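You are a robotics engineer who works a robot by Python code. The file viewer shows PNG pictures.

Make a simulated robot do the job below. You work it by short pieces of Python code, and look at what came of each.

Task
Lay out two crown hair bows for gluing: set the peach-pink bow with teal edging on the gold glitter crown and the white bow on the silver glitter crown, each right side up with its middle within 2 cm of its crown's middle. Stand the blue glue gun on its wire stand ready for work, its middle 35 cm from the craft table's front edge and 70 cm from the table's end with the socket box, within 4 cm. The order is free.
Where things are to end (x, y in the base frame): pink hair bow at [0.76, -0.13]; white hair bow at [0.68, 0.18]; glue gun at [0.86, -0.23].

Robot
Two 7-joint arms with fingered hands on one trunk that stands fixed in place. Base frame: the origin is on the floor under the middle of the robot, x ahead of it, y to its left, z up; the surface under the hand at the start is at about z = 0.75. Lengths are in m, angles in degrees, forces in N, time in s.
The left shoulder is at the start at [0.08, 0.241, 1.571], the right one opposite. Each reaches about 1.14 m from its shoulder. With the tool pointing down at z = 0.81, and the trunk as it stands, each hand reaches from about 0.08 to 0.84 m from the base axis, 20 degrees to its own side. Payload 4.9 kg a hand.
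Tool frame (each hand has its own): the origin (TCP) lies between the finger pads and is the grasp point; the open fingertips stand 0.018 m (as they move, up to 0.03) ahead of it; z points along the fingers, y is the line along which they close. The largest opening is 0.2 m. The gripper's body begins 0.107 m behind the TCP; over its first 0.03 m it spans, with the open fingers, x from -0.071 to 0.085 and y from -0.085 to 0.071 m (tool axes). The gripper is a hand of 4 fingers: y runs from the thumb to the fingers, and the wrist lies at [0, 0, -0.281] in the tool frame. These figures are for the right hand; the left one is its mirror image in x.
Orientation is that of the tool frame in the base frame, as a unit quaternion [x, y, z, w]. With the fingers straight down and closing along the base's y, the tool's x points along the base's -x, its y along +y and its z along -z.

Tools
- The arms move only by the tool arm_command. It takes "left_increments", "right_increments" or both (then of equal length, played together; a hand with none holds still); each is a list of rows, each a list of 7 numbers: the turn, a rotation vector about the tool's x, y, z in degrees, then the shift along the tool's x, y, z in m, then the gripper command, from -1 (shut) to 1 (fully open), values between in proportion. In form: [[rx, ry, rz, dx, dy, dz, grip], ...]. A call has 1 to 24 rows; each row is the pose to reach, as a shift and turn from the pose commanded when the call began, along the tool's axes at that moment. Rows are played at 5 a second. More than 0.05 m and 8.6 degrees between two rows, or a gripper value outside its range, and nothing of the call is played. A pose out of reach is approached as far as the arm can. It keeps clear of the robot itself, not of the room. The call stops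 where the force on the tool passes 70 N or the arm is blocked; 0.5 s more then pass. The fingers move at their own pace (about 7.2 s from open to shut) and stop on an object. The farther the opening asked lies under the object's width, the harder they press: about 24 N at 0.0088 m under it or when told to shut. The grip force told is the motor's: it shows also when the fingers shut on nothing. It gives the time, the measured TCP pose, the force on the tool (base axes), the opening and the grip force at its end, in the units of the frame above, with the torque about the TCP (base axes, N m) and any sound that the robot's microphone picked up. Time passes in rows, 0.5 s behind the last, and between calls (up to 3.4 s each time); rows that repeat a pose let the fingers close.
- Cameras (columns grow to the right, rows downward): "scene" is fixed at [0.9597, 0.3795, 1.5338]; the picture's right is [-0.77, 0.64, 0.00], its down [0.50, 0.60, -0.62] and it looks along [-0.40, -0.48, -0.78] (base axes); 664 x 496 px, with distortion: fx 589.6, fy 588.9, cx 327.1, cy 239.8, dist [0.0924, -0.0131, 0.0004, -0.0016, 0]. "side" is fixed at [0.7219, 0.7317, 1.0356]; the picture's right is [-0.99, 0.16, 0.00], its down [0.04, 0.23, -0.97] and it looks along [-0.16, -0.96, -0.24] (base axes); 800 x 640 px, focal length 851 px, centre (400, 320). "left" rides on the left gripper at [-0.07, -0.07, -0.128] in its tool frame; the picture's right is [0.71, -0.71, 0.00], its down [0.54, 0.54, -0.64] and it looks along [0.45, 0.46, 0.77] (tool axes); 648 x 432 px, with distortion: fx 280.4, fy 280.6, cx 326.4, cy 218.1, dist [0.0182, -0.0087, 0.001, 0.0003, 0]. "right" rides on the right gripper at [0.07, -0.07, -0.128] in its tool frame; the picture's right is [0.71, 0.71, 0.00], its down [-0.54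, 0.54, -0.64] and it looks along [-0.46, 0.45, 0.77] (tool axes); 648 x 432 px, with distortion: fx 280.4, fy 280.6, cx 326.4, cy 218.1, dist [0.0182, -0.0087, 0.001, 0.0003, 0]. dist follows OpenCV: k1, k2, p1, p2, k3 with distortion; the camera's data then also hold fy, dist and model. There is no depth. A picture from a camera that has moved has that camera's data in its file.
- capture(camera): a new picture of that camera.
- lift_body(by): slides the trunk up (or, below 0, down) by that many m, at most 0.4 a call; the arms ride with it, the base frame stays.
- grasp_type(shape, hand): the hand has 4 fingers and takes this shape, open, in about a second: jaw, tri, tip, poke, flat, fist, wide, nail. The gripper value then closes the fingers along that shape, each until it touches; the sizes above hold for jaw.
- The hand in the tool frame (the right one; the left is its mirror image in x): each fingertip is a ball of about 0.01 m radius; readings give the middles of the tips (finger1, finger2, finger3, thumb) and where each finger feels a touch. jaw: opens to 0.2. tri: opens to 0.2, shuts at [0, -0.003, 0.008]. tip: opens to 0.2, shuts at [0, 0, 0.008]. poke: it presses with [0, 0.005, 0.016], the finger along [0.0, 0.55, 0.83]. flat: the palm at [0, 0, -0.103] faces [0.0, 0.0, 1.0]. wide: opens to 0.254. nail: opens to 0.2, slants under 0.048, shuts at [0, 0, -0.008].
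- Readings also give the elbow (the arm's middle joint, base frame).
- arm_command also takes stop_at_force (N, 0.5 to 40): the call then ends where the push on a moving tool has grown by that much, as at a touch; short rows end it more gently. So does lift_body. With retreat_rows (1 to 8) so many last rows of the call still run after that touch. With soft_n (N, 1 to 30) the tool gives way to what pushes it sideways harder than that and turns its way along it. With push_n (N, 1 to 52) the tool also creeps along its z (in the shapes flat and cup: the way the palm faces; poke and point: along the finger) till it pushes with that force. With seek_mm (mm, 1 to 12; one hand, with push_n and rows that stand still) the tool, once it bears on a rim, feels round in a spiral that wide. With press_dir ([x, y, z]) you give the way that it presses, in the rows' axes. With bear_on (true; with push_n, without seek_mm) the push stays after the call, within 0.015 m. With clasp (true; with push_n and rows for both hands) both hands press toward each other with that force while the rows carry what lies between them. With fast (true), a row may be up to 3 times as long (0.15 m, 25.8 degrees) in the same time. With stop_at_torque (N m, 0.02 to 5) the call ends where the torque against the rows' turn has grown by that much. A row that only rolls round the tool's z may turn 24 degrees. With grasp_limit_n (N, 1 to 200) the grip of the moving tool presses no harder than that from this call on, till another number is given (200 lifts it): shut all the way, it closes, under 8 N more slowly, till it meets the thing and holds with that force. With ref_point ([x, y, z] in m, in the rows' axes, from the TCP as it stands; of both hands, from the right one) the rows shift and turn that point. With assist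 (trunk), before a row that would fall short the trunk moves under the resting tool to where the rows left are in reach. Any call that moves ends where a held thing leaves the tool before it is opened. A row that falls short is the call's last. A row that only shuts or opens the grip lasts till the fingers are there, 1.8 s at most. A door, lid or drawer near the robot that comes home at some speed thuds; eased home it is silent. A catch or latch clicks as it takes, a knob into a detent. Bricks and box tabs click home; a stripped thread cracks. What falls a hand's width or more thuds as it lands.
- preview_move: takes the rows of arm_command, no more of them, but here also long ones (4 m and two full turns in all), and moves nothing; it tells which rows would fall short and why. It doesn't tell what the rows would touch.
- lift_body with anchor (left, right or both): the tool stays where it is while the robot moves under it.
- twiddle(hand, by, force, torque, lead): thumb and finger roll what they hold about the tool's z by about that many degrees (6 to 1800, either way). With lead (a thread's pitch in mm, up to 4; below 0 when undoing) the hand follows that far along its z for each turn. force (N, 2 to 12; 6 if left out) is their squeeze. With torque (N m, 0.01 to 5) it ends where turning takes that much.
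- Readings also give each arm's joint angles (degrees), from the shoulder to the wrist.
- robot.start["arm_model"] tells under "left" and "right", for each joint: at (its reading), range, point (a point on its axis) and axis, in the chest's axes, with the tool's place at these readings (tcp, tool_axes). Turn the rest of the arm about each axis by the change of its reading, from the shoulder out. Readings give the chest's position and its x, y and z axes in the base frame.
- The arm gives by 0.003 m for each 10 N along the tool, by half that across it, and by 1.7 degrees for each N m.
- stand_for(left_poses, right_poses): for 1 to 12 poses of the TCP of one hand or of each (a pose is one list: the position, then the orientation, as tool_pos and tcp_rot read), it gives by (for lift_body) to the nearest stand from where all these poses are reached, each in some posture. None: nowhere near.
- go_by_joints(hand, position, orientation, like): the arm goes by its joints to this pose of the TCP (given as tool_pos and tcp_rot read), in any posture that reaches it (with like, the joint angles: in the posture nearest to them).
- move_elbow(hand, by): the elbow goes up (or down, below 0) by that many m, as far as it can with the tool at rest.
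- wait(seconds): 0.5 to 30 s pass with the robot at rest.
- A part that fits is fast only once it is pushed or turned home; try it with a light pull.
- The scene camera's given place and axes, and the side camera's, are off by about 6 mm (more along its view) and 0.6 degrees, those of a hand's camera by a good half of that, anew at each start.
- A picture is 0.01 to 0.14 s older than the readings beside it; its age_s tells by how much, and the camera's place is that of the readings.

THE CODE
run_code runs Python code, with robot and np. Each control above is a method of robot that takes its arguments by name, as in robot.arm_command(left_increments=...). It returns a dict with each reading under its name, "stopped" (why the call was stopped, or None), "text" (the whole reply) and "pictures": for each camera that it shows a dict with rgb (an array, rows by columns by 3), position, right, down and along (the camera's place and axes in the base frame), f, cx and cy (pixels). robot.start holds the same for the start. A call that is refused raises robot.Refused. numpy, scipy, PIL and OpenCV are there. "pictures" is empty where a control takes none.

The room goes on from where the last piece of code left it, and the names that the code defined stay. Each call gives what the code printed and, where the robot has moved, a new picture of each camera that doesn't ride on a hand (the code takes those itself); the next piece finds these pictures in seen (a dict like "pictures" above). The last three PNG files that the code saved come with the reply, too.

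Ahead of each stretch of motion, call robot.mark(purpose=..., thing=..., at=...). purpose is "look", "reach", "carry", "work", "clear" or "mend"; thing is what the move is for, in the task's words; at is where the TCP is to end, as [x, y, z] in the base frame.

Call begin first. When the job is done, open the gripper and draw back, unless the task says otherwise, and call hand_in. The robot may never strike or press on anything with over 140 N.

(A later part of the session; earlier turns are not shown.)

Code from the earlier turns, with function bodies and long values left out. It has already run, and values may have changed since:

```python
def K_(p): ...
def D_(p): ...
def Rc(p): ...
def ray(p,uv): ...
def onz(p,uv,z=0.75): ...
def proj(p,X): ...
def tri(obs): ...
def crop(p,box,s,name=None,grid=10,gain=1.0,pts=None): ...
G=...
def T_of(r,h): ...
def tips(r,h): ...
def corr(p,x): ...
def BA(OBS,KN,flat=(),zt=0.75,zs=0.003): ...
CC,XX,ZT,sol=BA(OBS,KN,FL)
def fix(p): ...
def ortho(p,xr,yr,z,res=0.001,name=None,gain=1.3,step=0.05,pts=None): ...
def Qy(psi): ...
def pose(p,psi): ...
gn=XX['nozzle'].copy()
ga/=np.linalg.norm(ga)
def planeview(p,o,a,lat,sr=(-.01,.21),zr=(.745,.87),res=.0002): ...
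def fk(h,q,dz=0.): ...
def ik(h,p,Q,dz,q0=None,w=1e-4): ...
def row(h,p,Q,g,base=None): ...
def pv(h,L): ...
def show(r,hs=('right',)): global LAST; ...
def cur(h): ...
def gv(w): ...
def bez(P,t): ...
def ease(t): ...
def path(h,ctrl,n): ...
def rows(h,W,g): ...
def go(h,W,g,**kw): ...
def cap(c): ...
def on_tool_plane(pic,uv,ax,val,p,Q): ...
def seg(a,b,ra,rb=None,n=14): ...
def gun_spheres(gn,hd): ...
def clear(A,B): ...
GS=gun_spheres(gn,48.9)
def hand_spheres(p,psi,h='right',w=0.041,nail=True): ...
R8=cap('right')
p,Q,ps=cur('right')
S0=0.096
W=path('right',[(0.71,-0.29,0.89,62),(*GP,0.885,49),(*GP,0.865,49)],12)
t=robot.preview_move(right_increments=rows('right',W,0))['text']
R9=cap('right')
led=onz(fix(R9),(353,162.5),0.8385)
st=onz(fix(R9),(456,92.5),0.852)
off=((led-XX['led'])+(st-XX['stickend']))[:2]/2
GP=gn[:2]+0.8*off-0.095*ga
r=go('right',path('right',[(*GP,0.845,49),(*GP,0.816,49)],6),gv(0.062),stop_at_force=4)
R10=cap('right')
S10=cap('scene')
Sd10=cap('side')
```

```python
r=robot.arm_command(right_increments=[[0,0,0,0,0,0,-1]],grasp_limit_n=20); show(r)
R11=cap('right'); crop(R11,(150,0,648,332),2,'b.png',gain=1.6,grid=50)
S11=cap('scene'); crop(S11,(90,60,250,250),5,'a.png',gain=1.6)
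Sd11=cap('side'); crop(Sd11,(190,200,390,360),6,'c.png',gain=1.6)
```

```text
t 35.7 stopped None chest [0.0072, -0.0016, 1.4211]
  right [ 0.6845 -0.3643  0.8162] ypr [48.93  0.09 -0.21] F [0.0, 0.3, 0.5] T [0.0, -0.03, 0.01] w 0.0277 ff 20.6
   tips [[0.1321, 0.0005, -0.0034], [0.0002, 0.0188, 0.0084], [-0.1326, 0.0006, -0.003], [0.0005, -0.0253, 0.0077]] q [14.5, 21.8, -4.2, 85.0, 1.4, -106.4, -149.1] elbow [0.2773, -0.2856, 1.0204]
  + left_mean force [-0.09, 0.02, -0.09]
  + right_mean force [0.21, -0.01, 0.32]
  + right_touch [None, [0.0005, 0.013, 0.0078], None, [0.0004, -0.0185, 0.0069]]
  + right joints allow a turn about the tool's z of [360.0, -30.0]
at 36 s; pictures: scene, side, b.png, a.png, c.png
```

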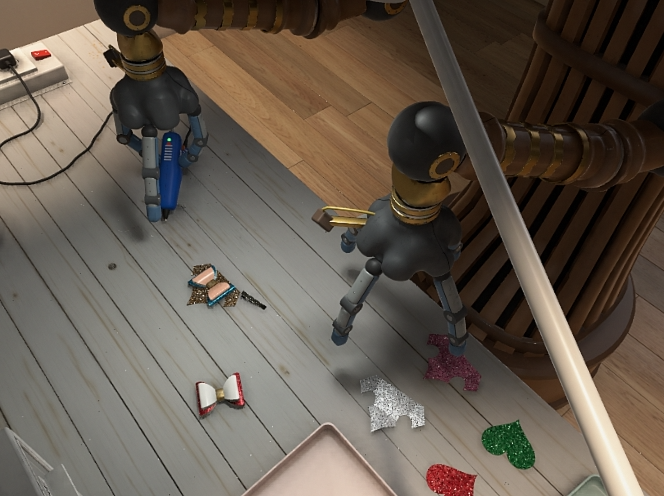

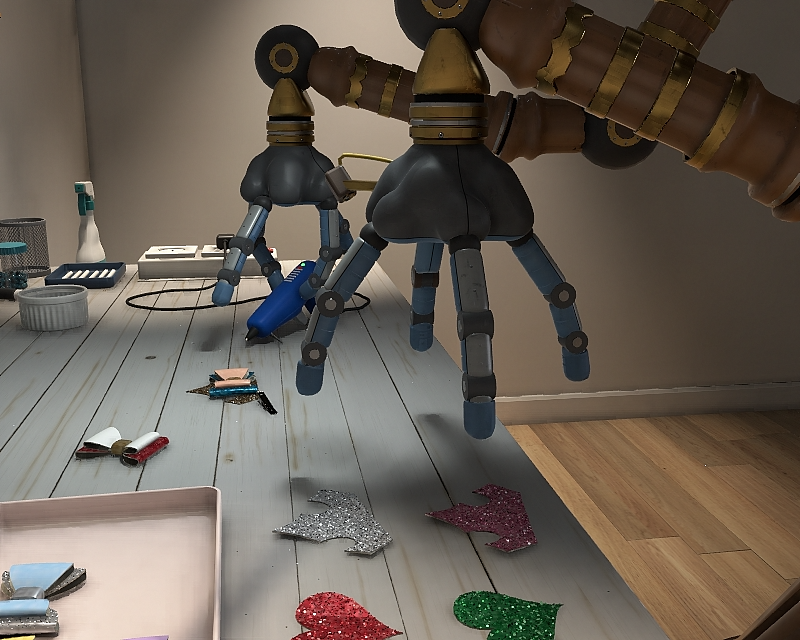

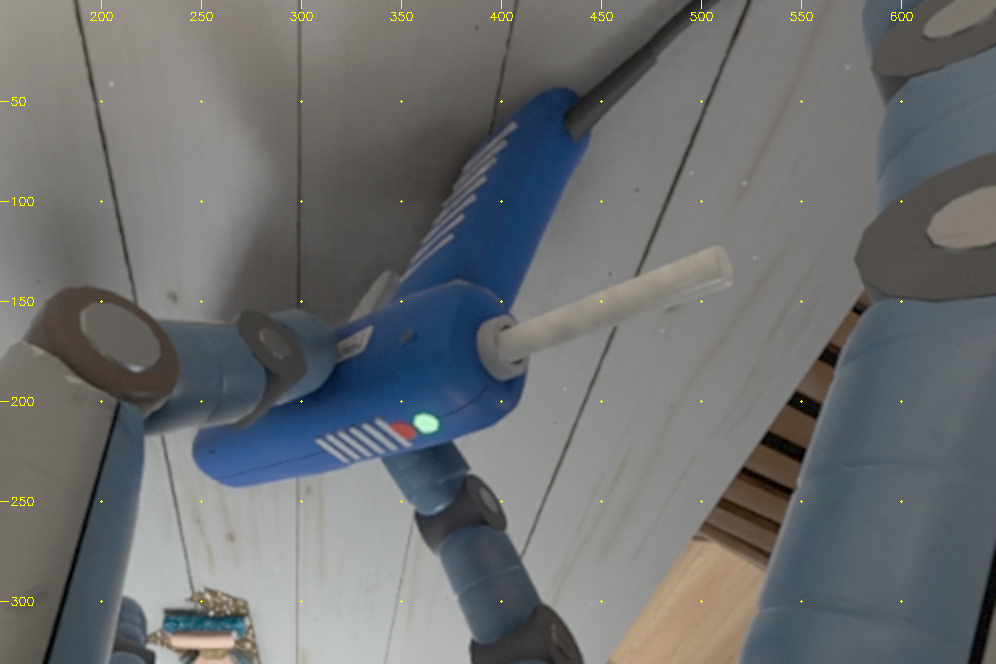

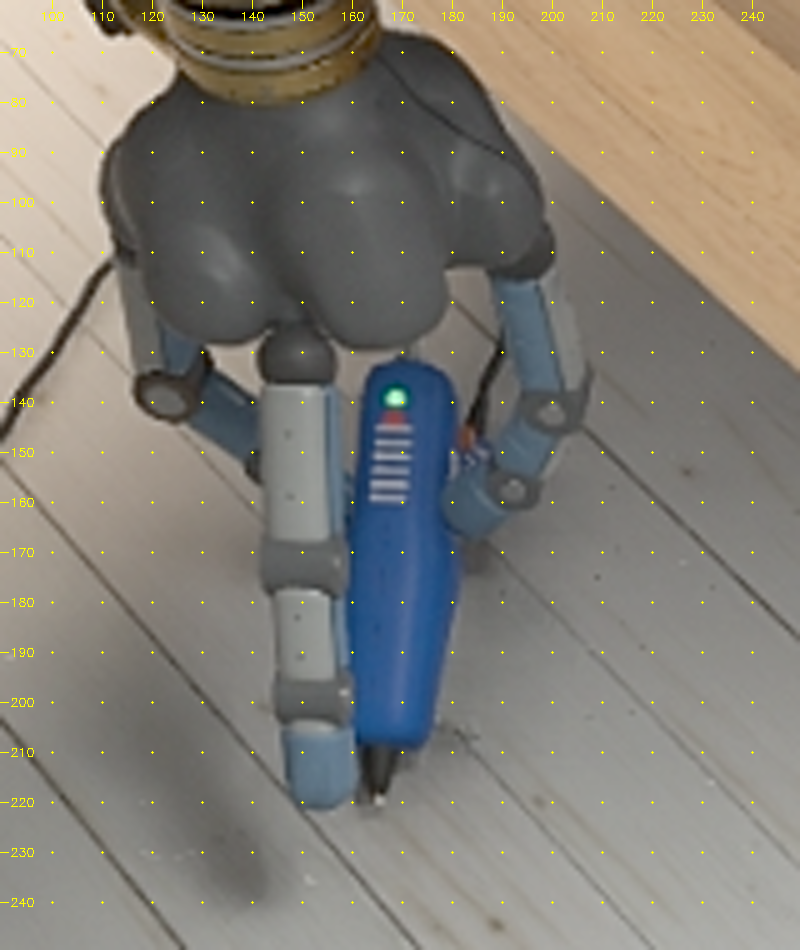

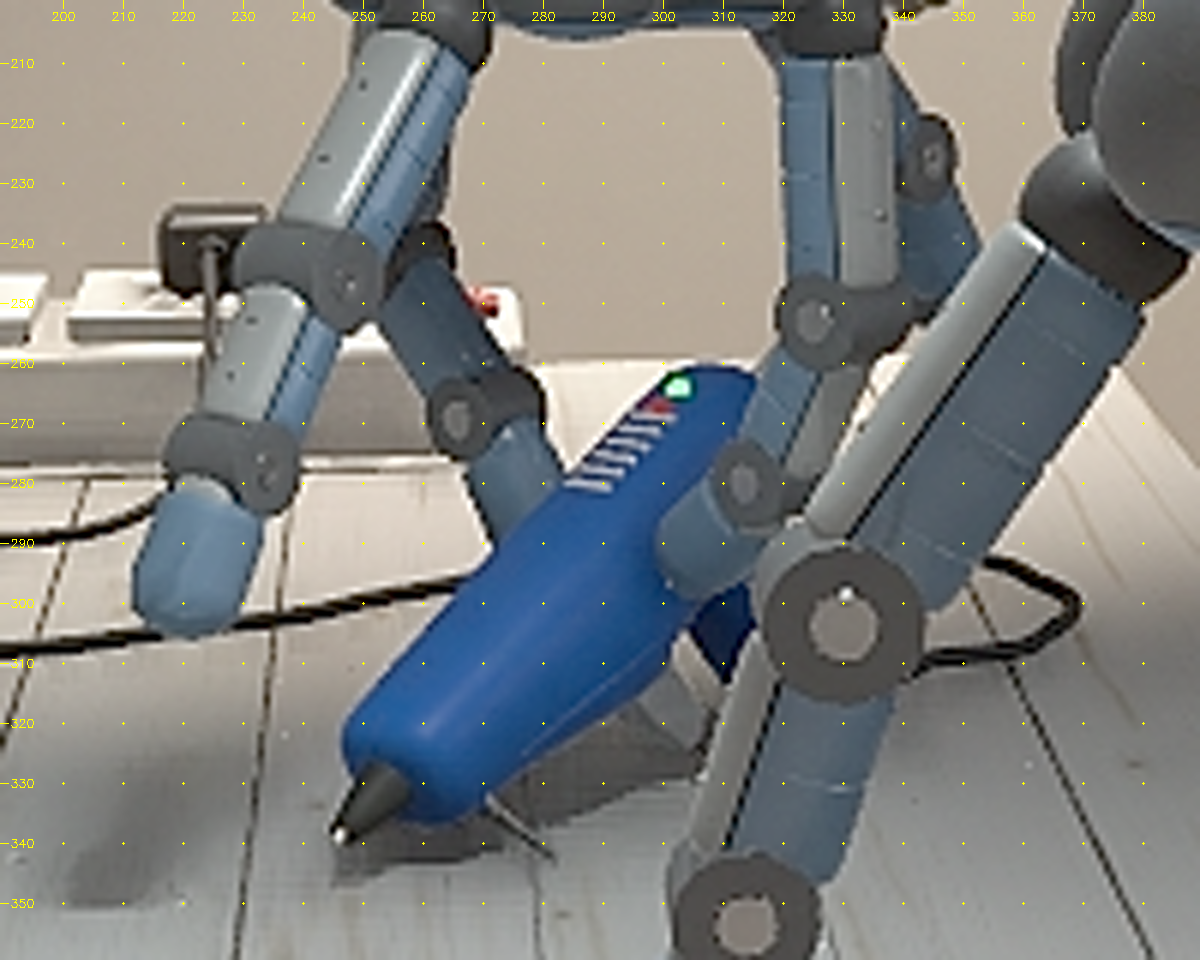

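```python
p,Q,ps=cur('right'); ZG=p[2]
GT=np.array([0.857,-0.228])
W=path('right',[(p[0],p[1],0.86,ps),(p[0]+.01,p[1],0.865,ps),(GT[0]-.02,GT[1]-.03,0.865,ps),(*GT,0.855,ps),(*GT,0.834,ps)],18)
t=robot.preview_move(right_increments=rows('right',W+[(*GT,0.812,ps)],-1))['text']; print(t)
assert 'every row' in t
robot.mark(purpose='carry',thing='glue gun',at=[*map(float,GT),float(ZG)])
r=go('right',W,-1)
R12=cap('right'); crop(R12,(150,0,648,332),2,'b.png',gain=1.6,grid=50)
Sd12=cap('side'); crop(Sd12,(40,200,300,420),5,'c.png',gain=1.6)
```

```text
every row is in reach
right fingertips at the last pose, as now bent (base frame): [[0.771, -0.328, 0.815], [0.843, -0.216, 0.803], [0.945, -0.128, 0.814], [0.877, -0.245, 0.804]]
t 40.5 stopped None chest [0.0077, -0.0013, 1.4209]
  right [ 0.8577 -0.2302  0.8331] ypr [48.93  0.04 -0.36] F [-0.3, -0.1, -2.0] T [0.01, 0.01, 0.04] w 0.0275 ff 19.7
   tips [[0.1154, 0.0004, 0.0062], [-0.0014, 0.0186, 0.0086], [-0.1156, -0.0003, 0.0059], [0.0005, -0.0253, 0.0077]] q [1.4, 47.7, -6.5, 43.8, 4.5, -90.9, -135.8] elbow [0.4383, -0.2448, 1.1482]
  + right_touch [None, [-0.0005, 0.0131, 0.0084], None, [0.0002, -0.0183, 0.0071]]
  + right joints allow a turn about the tool's z of [320.0, -40.0]
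at 40 s; pictures: scene, side, b.png, c.png
```

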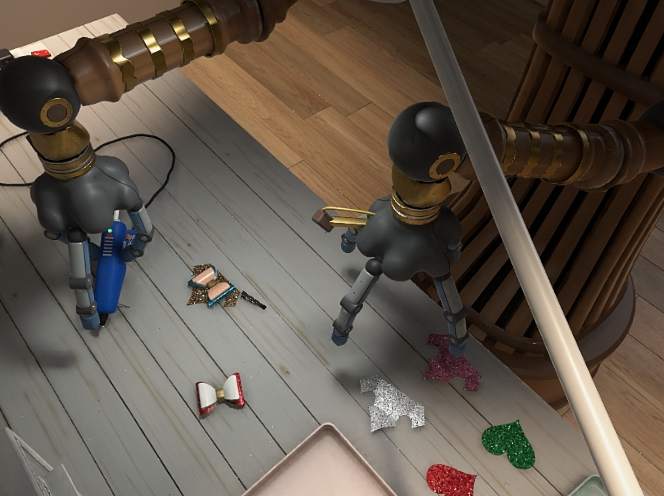

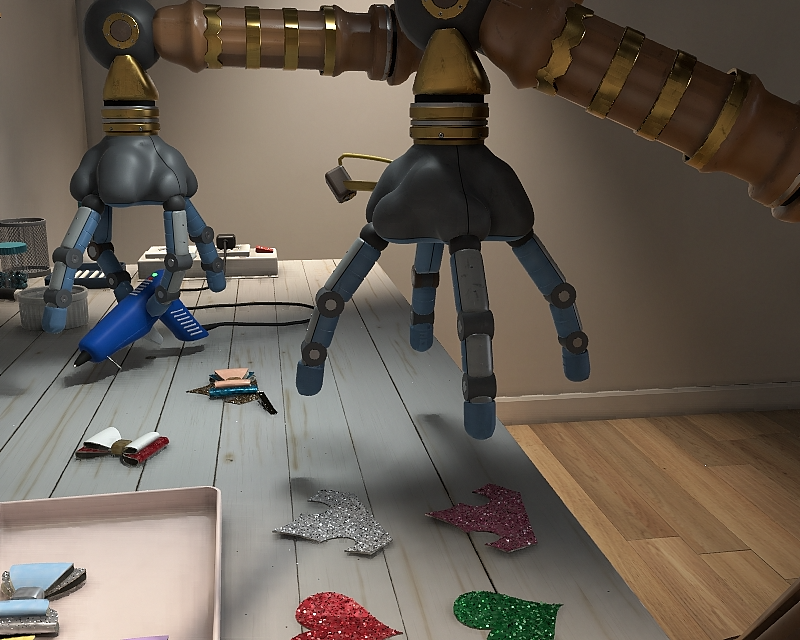

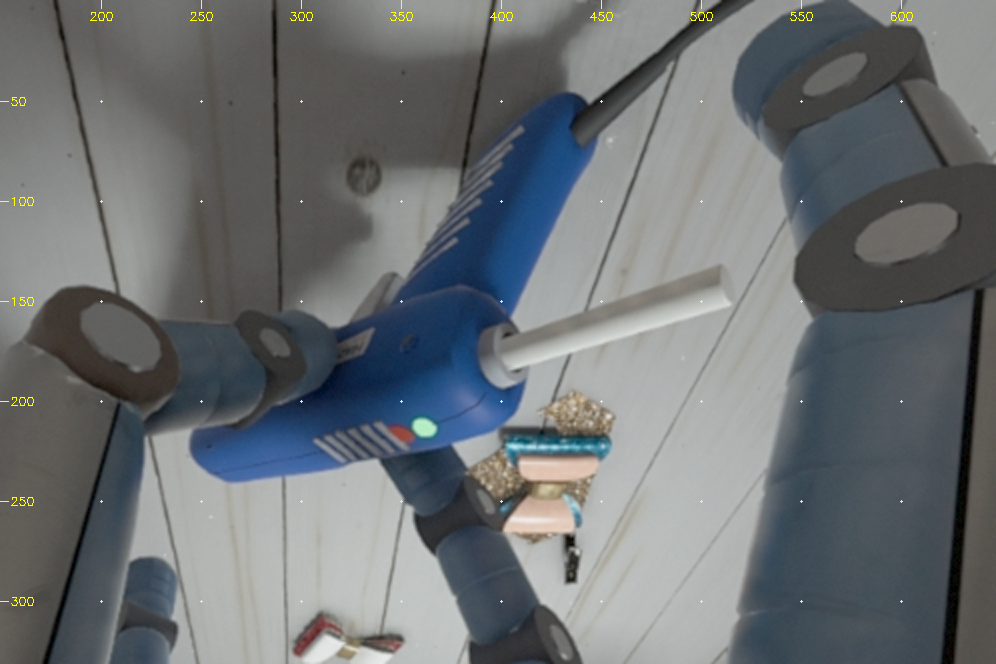

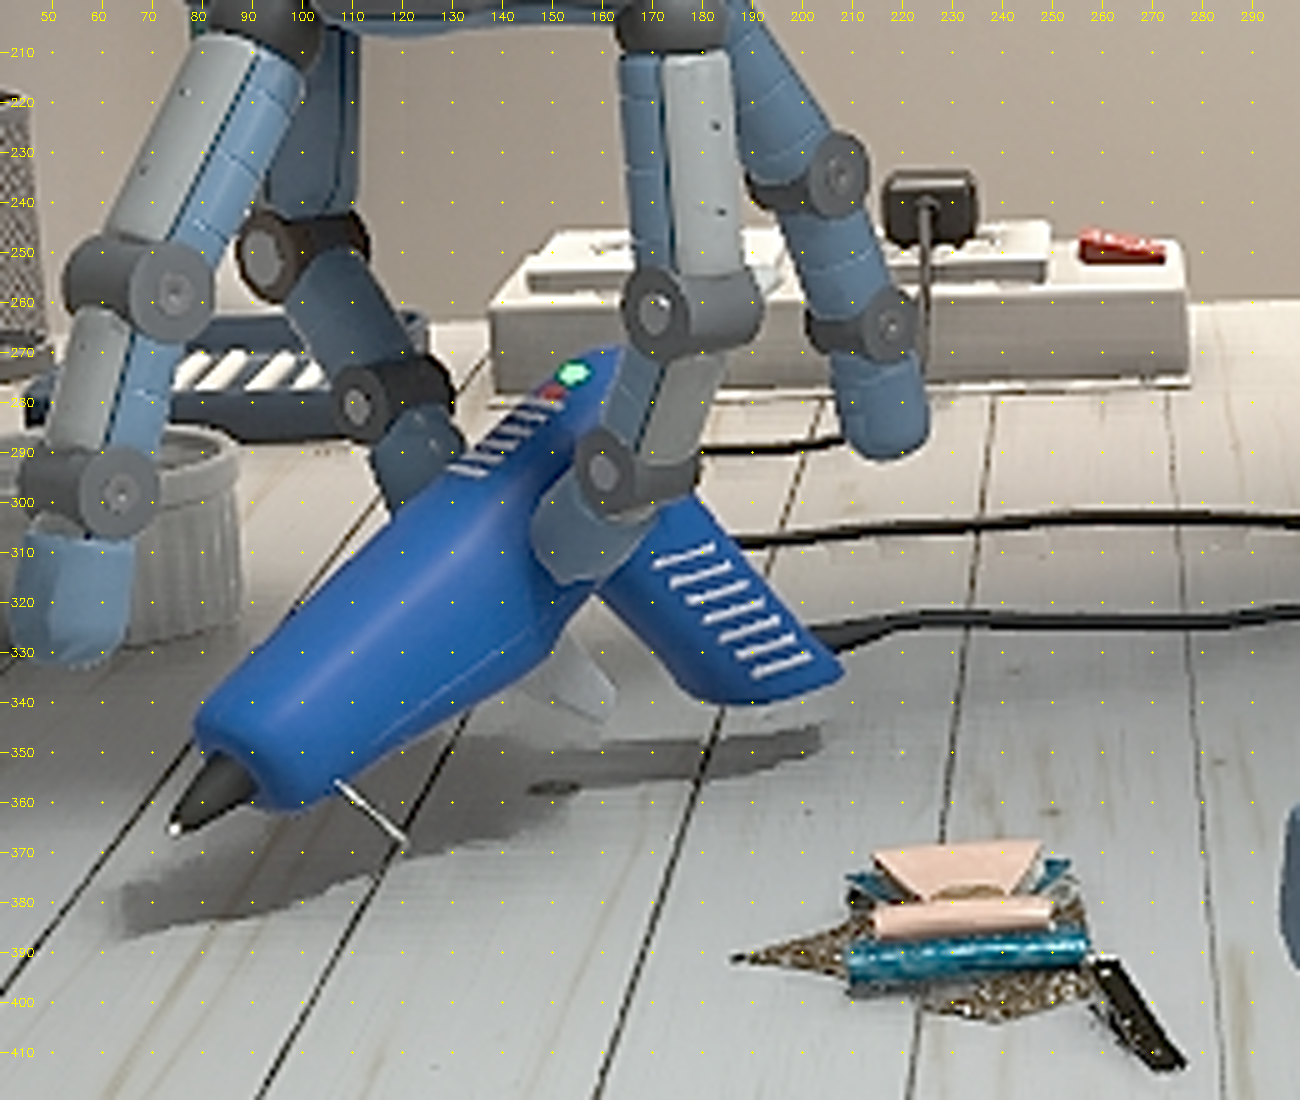

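```python
p,Q,ps=cur('right')
W=[(p[0],p[1]+.001,z,ps) for z in (0.828,0.824,0.821,0.819,0.8175,0.8162,0.8152)]
r=go('right',W,-1,stop_at_force=5)
R13=cap('right'); crop(R13,(150,0,648,332),2,'b.png',gain=1.6,grid=50)
Sd13=cap('side'); crop(Sd13,(40,200,300,420),5,'c.png',gain=1.6)
```

```text
t 42.2 stopped None chest [0.0076, -0.0012, 1.4209]
  right [ 0.857  -0.2268  0.8157] ypr [49.03  0.11  0.3 ] F [-0.7, 0.3, -0.8] T [0.02, -0.05, 0.01] w 0.0275 ff 20.1
   tips [[0.1154, 0.0004, 0.0062], [0.0013, 0.0191, 0.0081], [-0.1156, -0.0003, 0.0059], [0.0005, -0.0253, 0.0077]] q [1.2, 48.7, -6.4, 39.6, 4.8, -88.2, -136.1] elbow [0.4418, -0.2412, 1.1561]
  + right_touch [None, [0.0012, 0.0134, 0.0081], None, [-0.0003, -0.0181, 0.0065]]
  + right joints allow a turn about the tool's z of [320.0, -40.0]
at 42 s; pictures: scene, side, b.png, c.png
```

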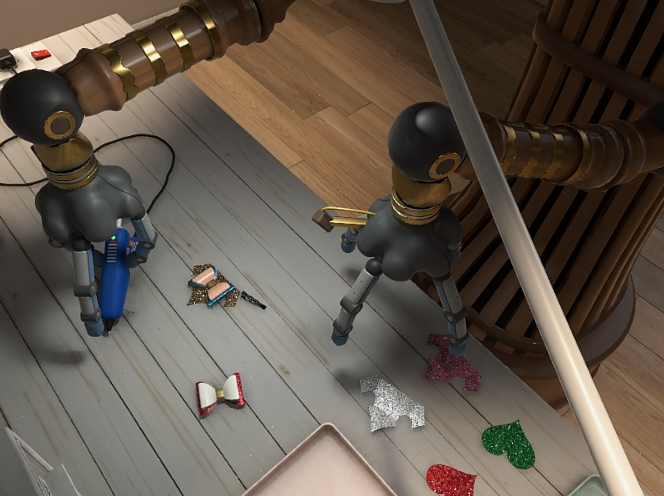

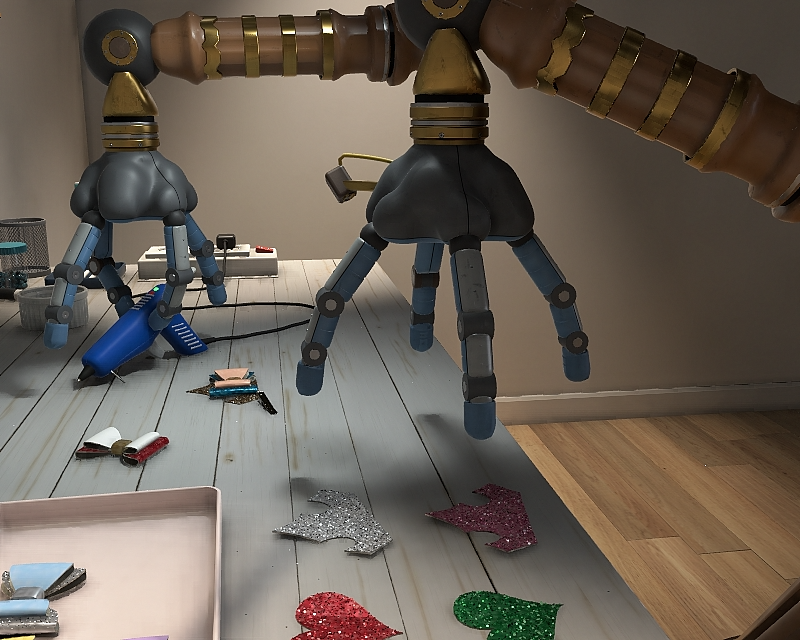

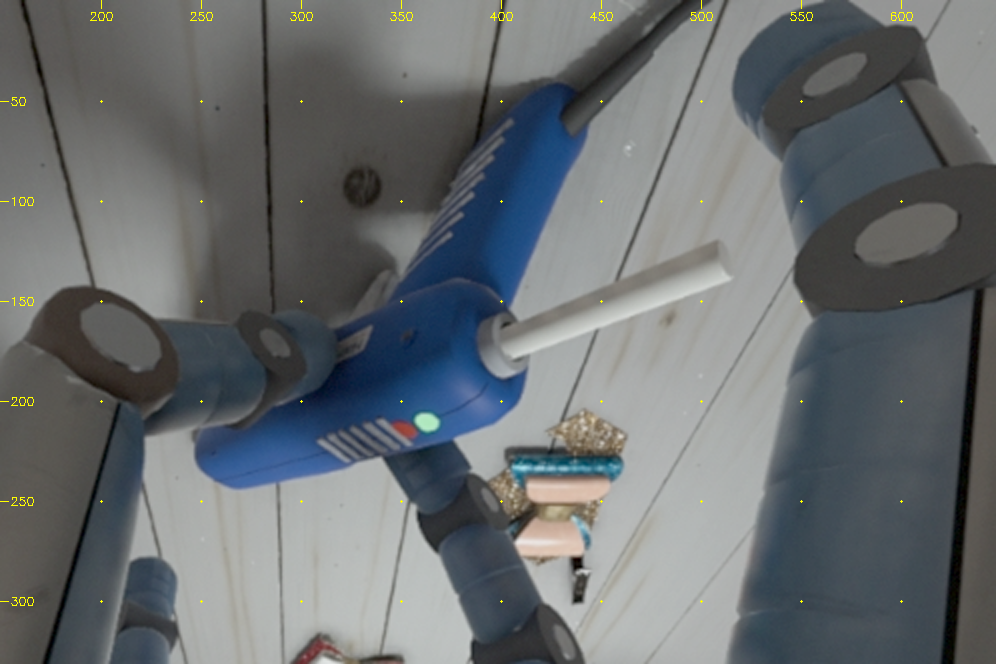

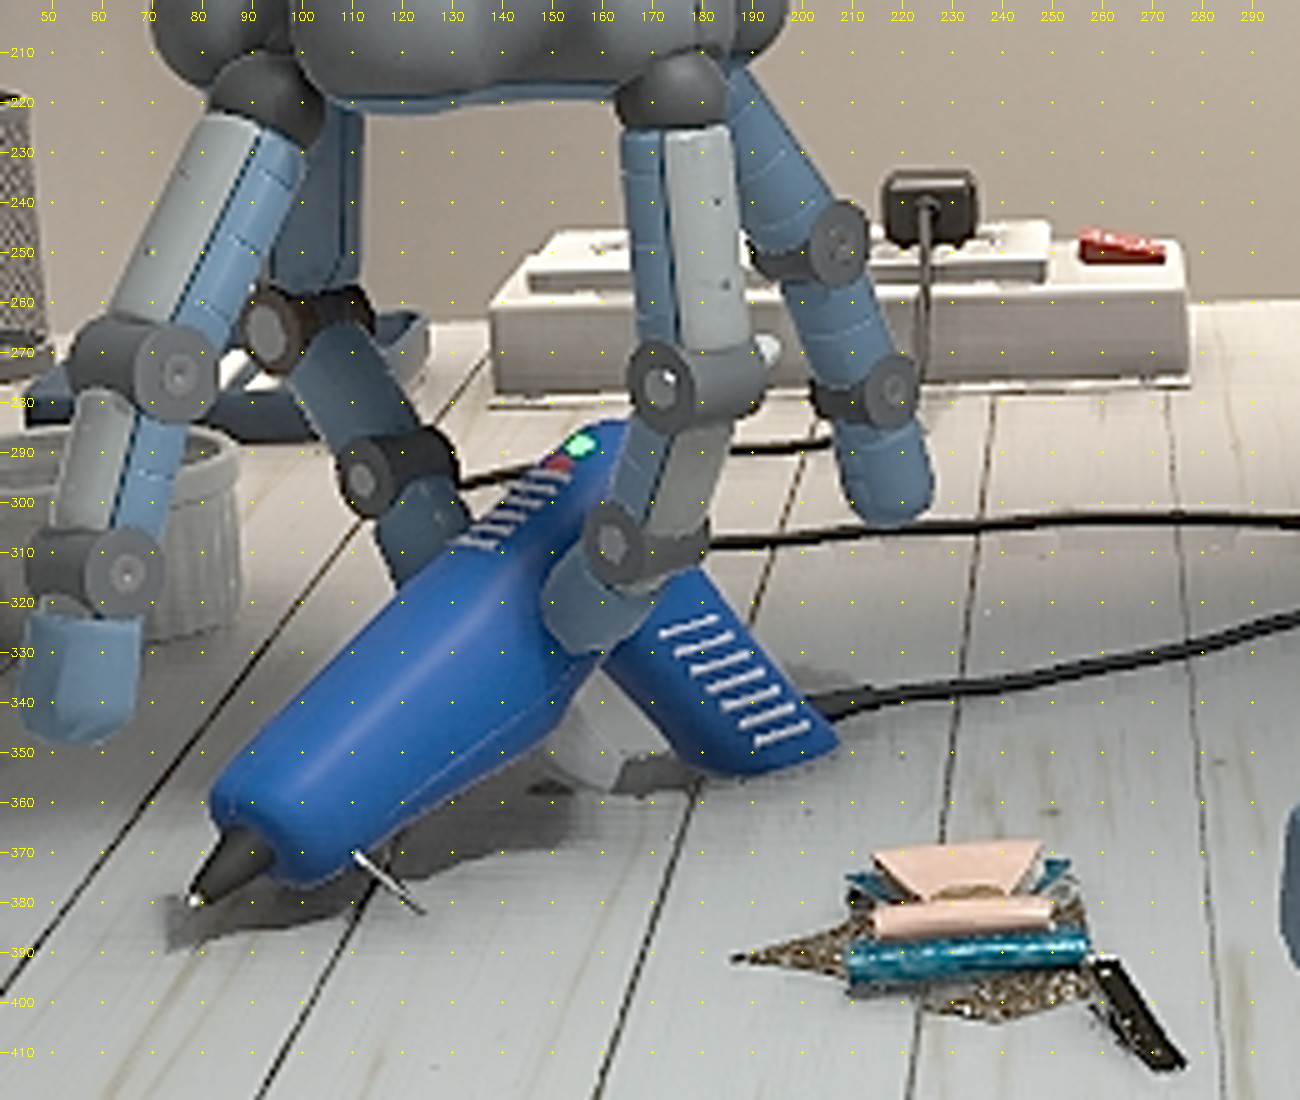

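```python
robot.mark(purpose='clear',thing='glue gun',at=[0.62,-0.38,0.915])
r=robot.arm_command(right_increments=[[0,0,0,0,0,0,gv(0.07)]]); show(r)
R14=cap('right'); crop(R14,(150,0,648,332),2,'b.png',gain=1.6,grid=50)
S14=cap('scene'); ortho(fix(S14),(0.79,0.91),(-0.035,0.085),0.759,res=.0002,step=.02,name='a.png',pts=[(.848,.0245)])
p,Q,ps=cur('right')
WB=np.array([0.848,0.0248])
WR=path('right',[(p[0],p[1],0.90,ps),(p[0],p[1],0.93,ps),(p[0]-.02,p[1]-.01,0.93,ps),(0.70,-0.33,0.92,ps),(0.62,-0.38,0.915,ps)],18)
WL=path('left',[(0.62,0.085,0.88,-5),(*WB,0.905,-24.6)],18)
GS2=gun_spheres(gn+np.array([0.857-0.6845,-0.2268+0.3643,0]),48.9)
print([float(clear(hand_spheres(w[:3],w[3],w=.07,nail=False),GS2)[0]) for w in WR])
print(clear(hand_spheres(WR[-1][:3]-[0,0,.105],ps,w=.07,nail=False),GS2))
print([float(clear(hand_spheres(a[:3],a[3],w=.07,nail=False),hand_spheres(b[:3],b[3],'left',w=.15,nail=False))[0]) for a,b in zip(WR,WL)])
print(clear(hand_spheres((*WB,.768),-24.6,'left',w=.045,nail=False),GS2))
print(robot.preview_move(right_increments=rows('right',WR,0),left_increments=rows('left',WL,0))['text'])
```

```text
t 43.9 stopped None chest [0.0075, -0.0013, 1.4209]
  right [ 0.8566 -0.2269  0.8152] ypr [49.03  0.11  0.3 ] F [0.4, 0.5, -0.2] T [0.02, 0.01, 0.04] w 0.0716 ff 0.0
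   tips [[0.145, -0.0001, -0.0129], [-0.0008, 0.0446, 0.008], [-0.1435, 0.0006, -0.0104], [-0.0004, -0.0446, 0.0081]] q [1.2, 48.7, -6.4, 39.6, 4.8, -88.1, -136.1] elbow [0.4418, -0.2412, 1.1561]
  + left_mean force [-0.07, 0.09, -0.02]
  + right_mean force [0.07, 0.22, 0.45]
  + right joints allow a turn about the tool's z of [320.0, -40.0]
[0.0147, 0.0177, 0.0243, 0.0333, 0.0425, 0.0504, 0.0564, 0.0605, 0.0624, 0.0537, 0.0504, 0.0602, 0.0816, 0.0904, 0.0871, 0.0909, 0.0971, 0.1022]
(np.float64(0.0793), array([ 0.7157, -0.2698,  0.8235]), array([ 0.8027, -0.2912,  0.853 ]))
[0.2266, 0.2207, 0.2134, 0.205, 0.1956, 0.1855, 0.1752, 0.1662, 0.1615, 0.1525, 0.1495, 0.1552, 0.1415, 0.1349, 0.1414, 0.1549, 0.1691, 0.1796]
(np.float64(0.1229), array([ 0.9807, -0.036 ,  0.7815]), array([ 0.9204, -0.1563,  0.763 ]))
every row is in reach
left fingertips at the last pose, as now bent (base frame): [[0.947, -0.021, 0.898], [0.893, 0.125, 0.898], [0.747, 0.071, 0.898], [0.801, -0.075, 0.898]]
right fingertips at the last pose, as now bent (base frame): [[0.526, -0.49, 0.928], [0.587, -0.351, 0.907], [0.716, -0.271, 0.926], [0.655, -0.41, 0.907]]
at 44 s; pictures: scene, side, b.png, a.png
```

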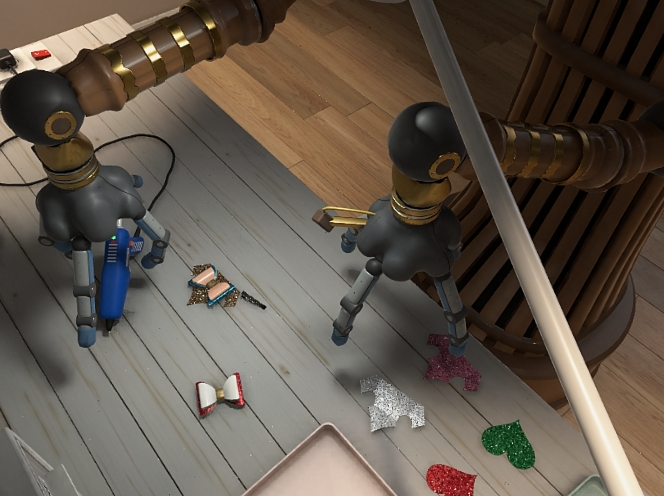

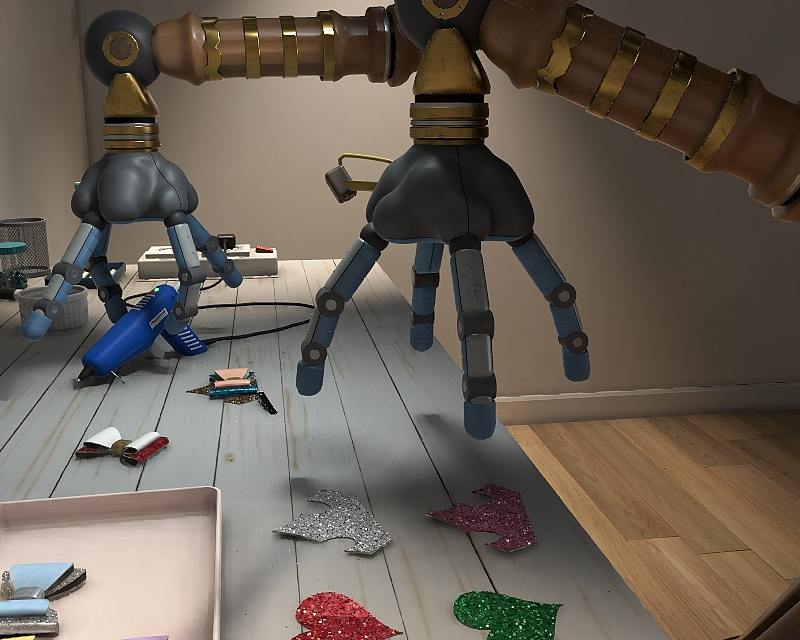

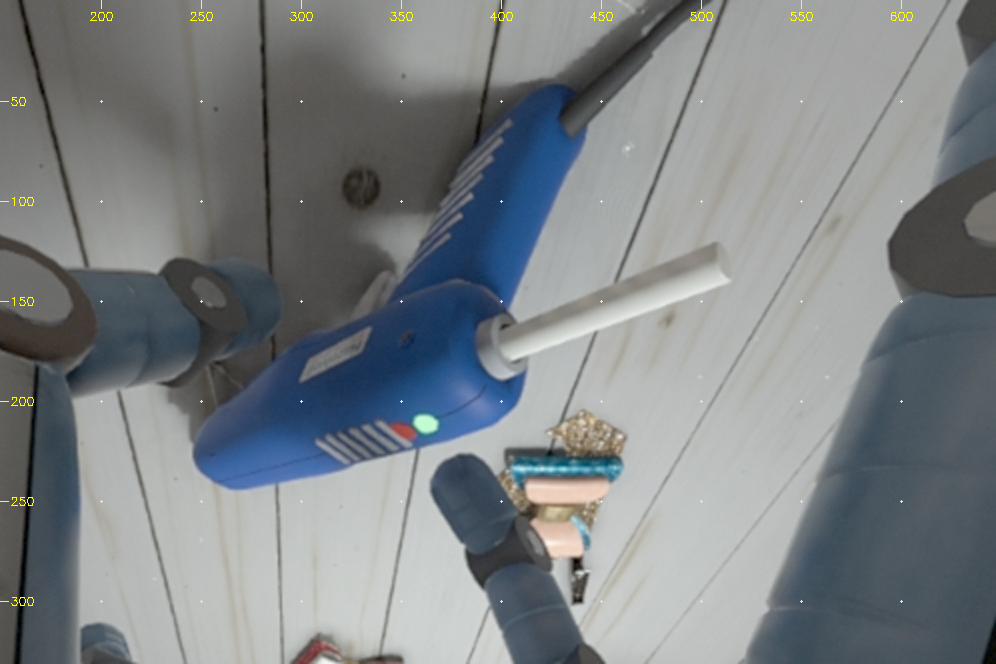

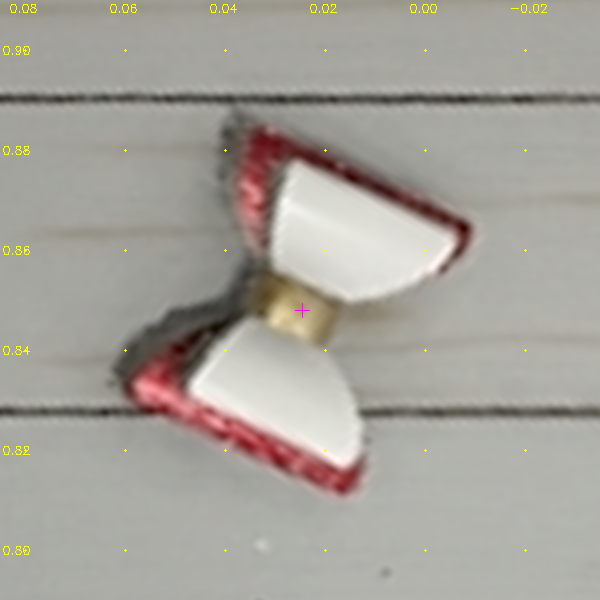

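```python
robot.mark(purpose='reach',thing='white hair bow',at=[*map(float,WB),0.768])
show(robot.grasp_type(shape='tip',hand='left'),('left',))
r=robot.arm_command(right_increments=rows('right',WR,gv(0.07)),left_increments=rows('left',WL,gv(0.046))); show(r,('left','right'))
assert r['stopped'] is None and r['right_tool_pos'][2]>0.905 and r['left_tool_pos'][2]>0.9
r=robot.lift_body(by=-0.10); show(r,('left','right'))
L1=cap('left'); crop(L1,(0,0,648,432),2,'b.png',gain=1.4,grid=50)
ortho(fix(L1),(0.79,0.91),(-0.035,0.085),0.759,res=.0002,step=.02,gain=1.5,name='a.png',pts=[cur('left')[0]])
```

```text
t 44.8 stopped None chest [0.0075, -0.0013, 1.4209]
  left [0.5797 0.0929 0.8344] ypr [0.   0.11 0.11] F [-0.6, -0.3, -0.1] T [-0.03, 0.02, -0.02] w 0.1998 ff 0.0
   tips [[-0.1441, 0.0002, -0.0123], [0.0007, 0.1101, 0.0085], [0.1437, 0.0003, -0.0111], [0.0, -0.11, 0.0087]] q [-11.5, 10.6, -5.9, 103.3, 1.1, -113.8, 107.7] elbow [0.2011, 0.214, 0.988]
t 50.1 stopped None chest [0.0067, -0.0019, 1.4203]
  left [0.8459 0.025  0.905 ] ypr [-24.24   0.06  -0.25] F [-0.1, -0.1, -0.9] T [0.01, 0.03, -0.04] w 0.0478 ff 0.0
   tips [[-0.1443, -0.0001, -0.0113], [0.0005, 0.032, 0.0076], [0.1462, 0.0001, -0.0139], [-0.0004, -0.0329, 0.0078]] q [-12.5, 51.9, -8.1, 45.9, 6.6, -97.3, 84.1] elbow [0.4484, 0.1542, 1.1791]
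  right [ 0.6214 -0.3811  0.9141] ypr [48.93  0.06  0.15] F [-0.4, 0.1, 0.2] T [0.01, 0.0, -0.01] w 0.0715 ff 0.0
   tips [[0.1452, 0.0003, -0.0131], [-0.0001, 0.0445, 0.0075], [-0.1471, -0.0002, -0.0124], [-0.0004, -0.0446, 0.0081]] q [61.4, 32.1, -63.4, 103.9, 31.8, -115.6, -125.8] elbow [0.2326, -0.4471, 1.0515]
  + left joints allow a turn about the tool's z of [270.0, -100.0]
  + right joints allow a turn about the tool's z of [290.0, -70.0]
t 51.9 stopped None chest [0.0064, -0.0008, 1.3218]
  left [0.8462 0.0256 0.8052] ypr [-24.24   0.06  -0.25] F [-0.2, 0.5, -0.7] T [0.02, 0.0, 0.01] w 0.0478 ff 0.2
   tips [[-0.1443, -0.0001, -0.0113], [0.0005, 0.032, 0.0076], [0.1462, 0.0001, -0.0139], [-0.0004, -0.0329, 0.0078]] q [-12.2, 51.9, -8.8, 46.0, 7.1, -97.3, 84.3] elbow [0.4479, 0.1565, 1.0755]
  right [ 0.6203 -0.3802  0.8148] ypr [48.93  0.06  0.15] F [0.9, 0.8, -0.4] T [0.02, -0.01, 0.03] w 0.0715 ff 0.0
   tips [[0.1452, 0.0003, -0.0131], [-0.0001, 0.0445, 0.0075], [-0.1471, -0.0002, -0.0124], [-0.0004, -0.0446, 0.0081]] q [61.5, 32.2, -63.6, 103.8, 31.9, -115.5, -125.6] elbow [0.2338, -0.4487, 0.9539]
at 52 s; pictures: scene, side, b.png, a.png
```

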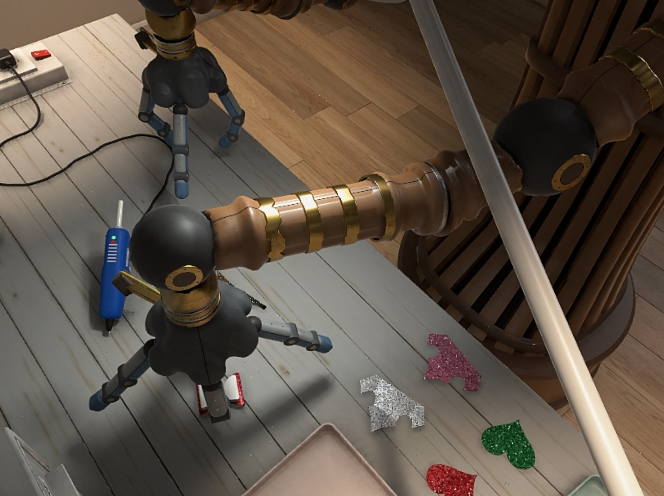

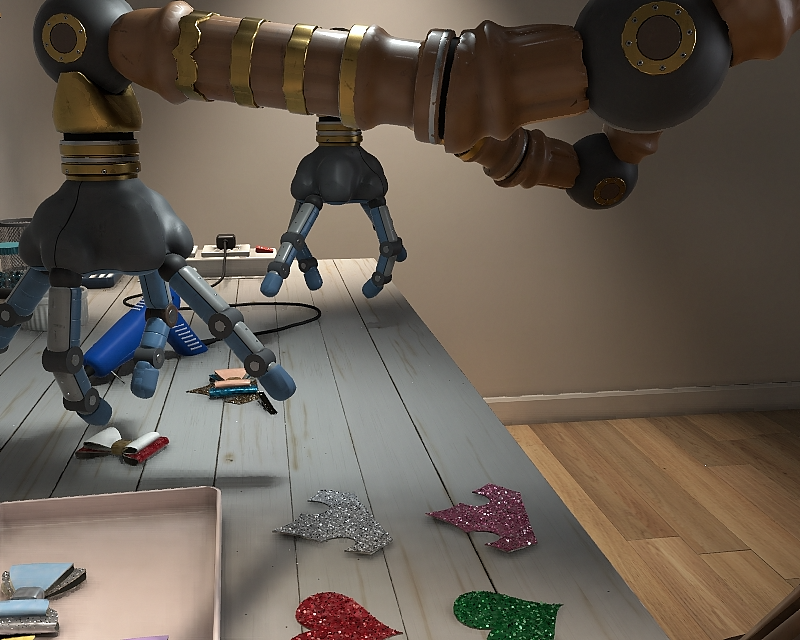

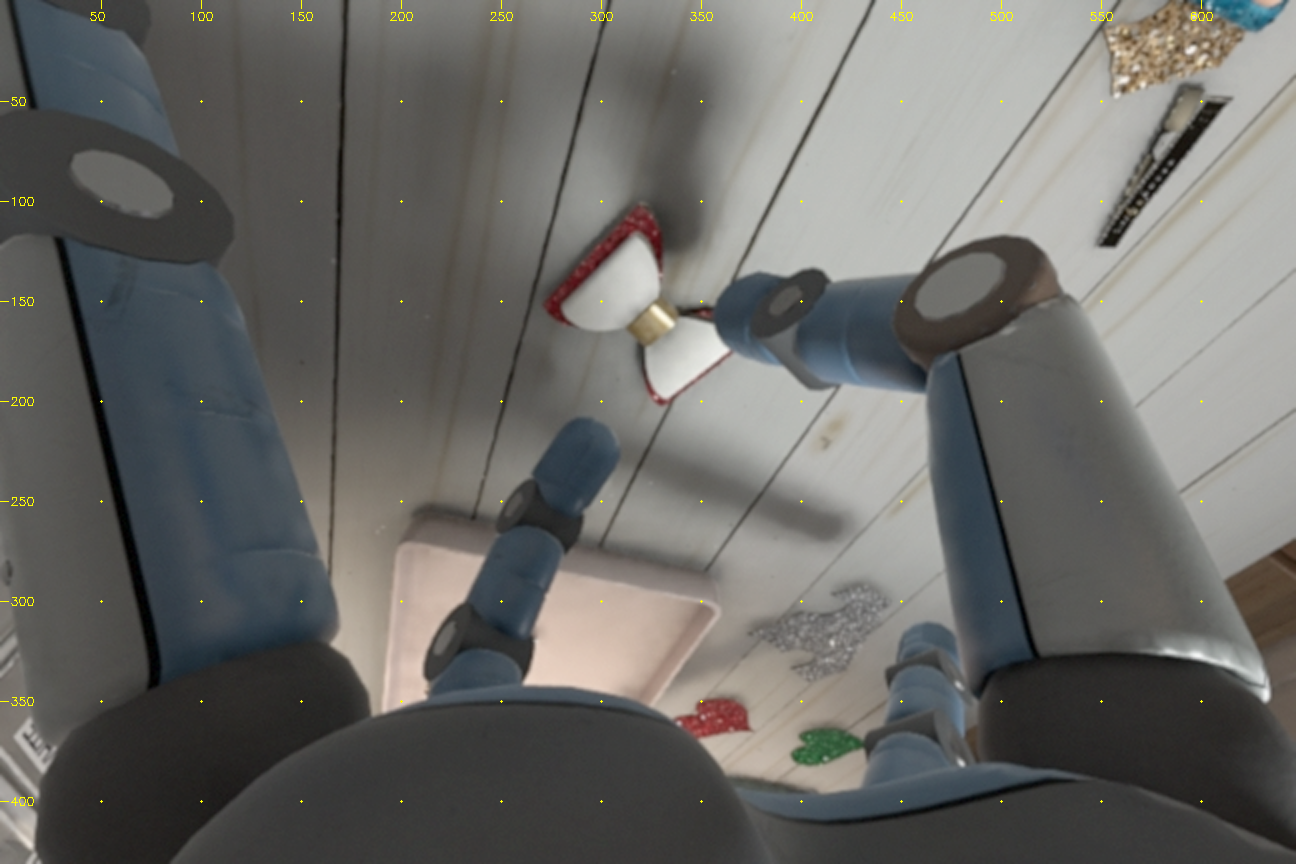

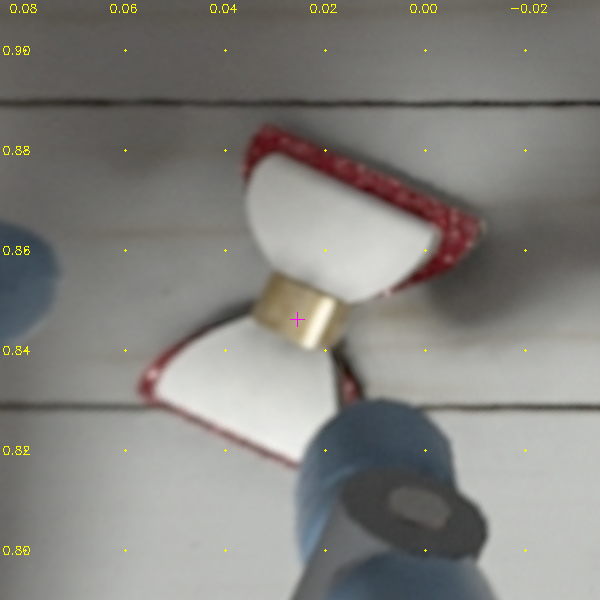

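```python
WB=np.array([0.8478,0.0245])
W=[(*WB,z,-24.4) for z in (0.797,0.787,0.778,0.773,0.7705,0.769,0.768,0.7672)]
r=go('left',W,gv(0.043),stop_at_force=2.5)
L2=cap('left'); crop(L2,(180,70,480,340),4,'b.png',gain=1.5)
Sd15=cap('side'); crop(Sd15,(20,360,220,500),6,'c.png',gain=1.6)
```

```text
t 54.6 stopped stopped in row 8 (left hand): the force on the tool changed by as much as was asked; the commanded pose now lies on the row's line, as far along as the tool got chest [0.0066, -0.001, 1.3217]
  left [0.8486 0.0234 0.7698] ypr [-24.71   0.05   0.22] F [-1.0, -0.3, 1.7] T [-0.01, -0.02, 0.01] w 0.043 ff 0.0
   tips [[-0.1459, 0.0, -0.0127], [0.0003, 0.031, 0.0079], [0.1459, 0.0004, -0.0126], [-0.0012, -0.032, 0.0085]] q [-12.8, 52.5, -8.9, 39.9, 6.8, -91.8, 83.6] elbow [0.4472, 0.1512, 1.0801]
  + left_touch [None, None, None, [-0.0012, -0.033, 0.019]]
  + left joints allow a turn about the tool's z of [270.0, -90.0]
  + stopped in row 8 (left hand) the force on the tool changed by as much as was asked; the commanded pose now lies on the row's line, as far along as the tool got
at 55 s; pictures: scene, side, b.png, c.png
```

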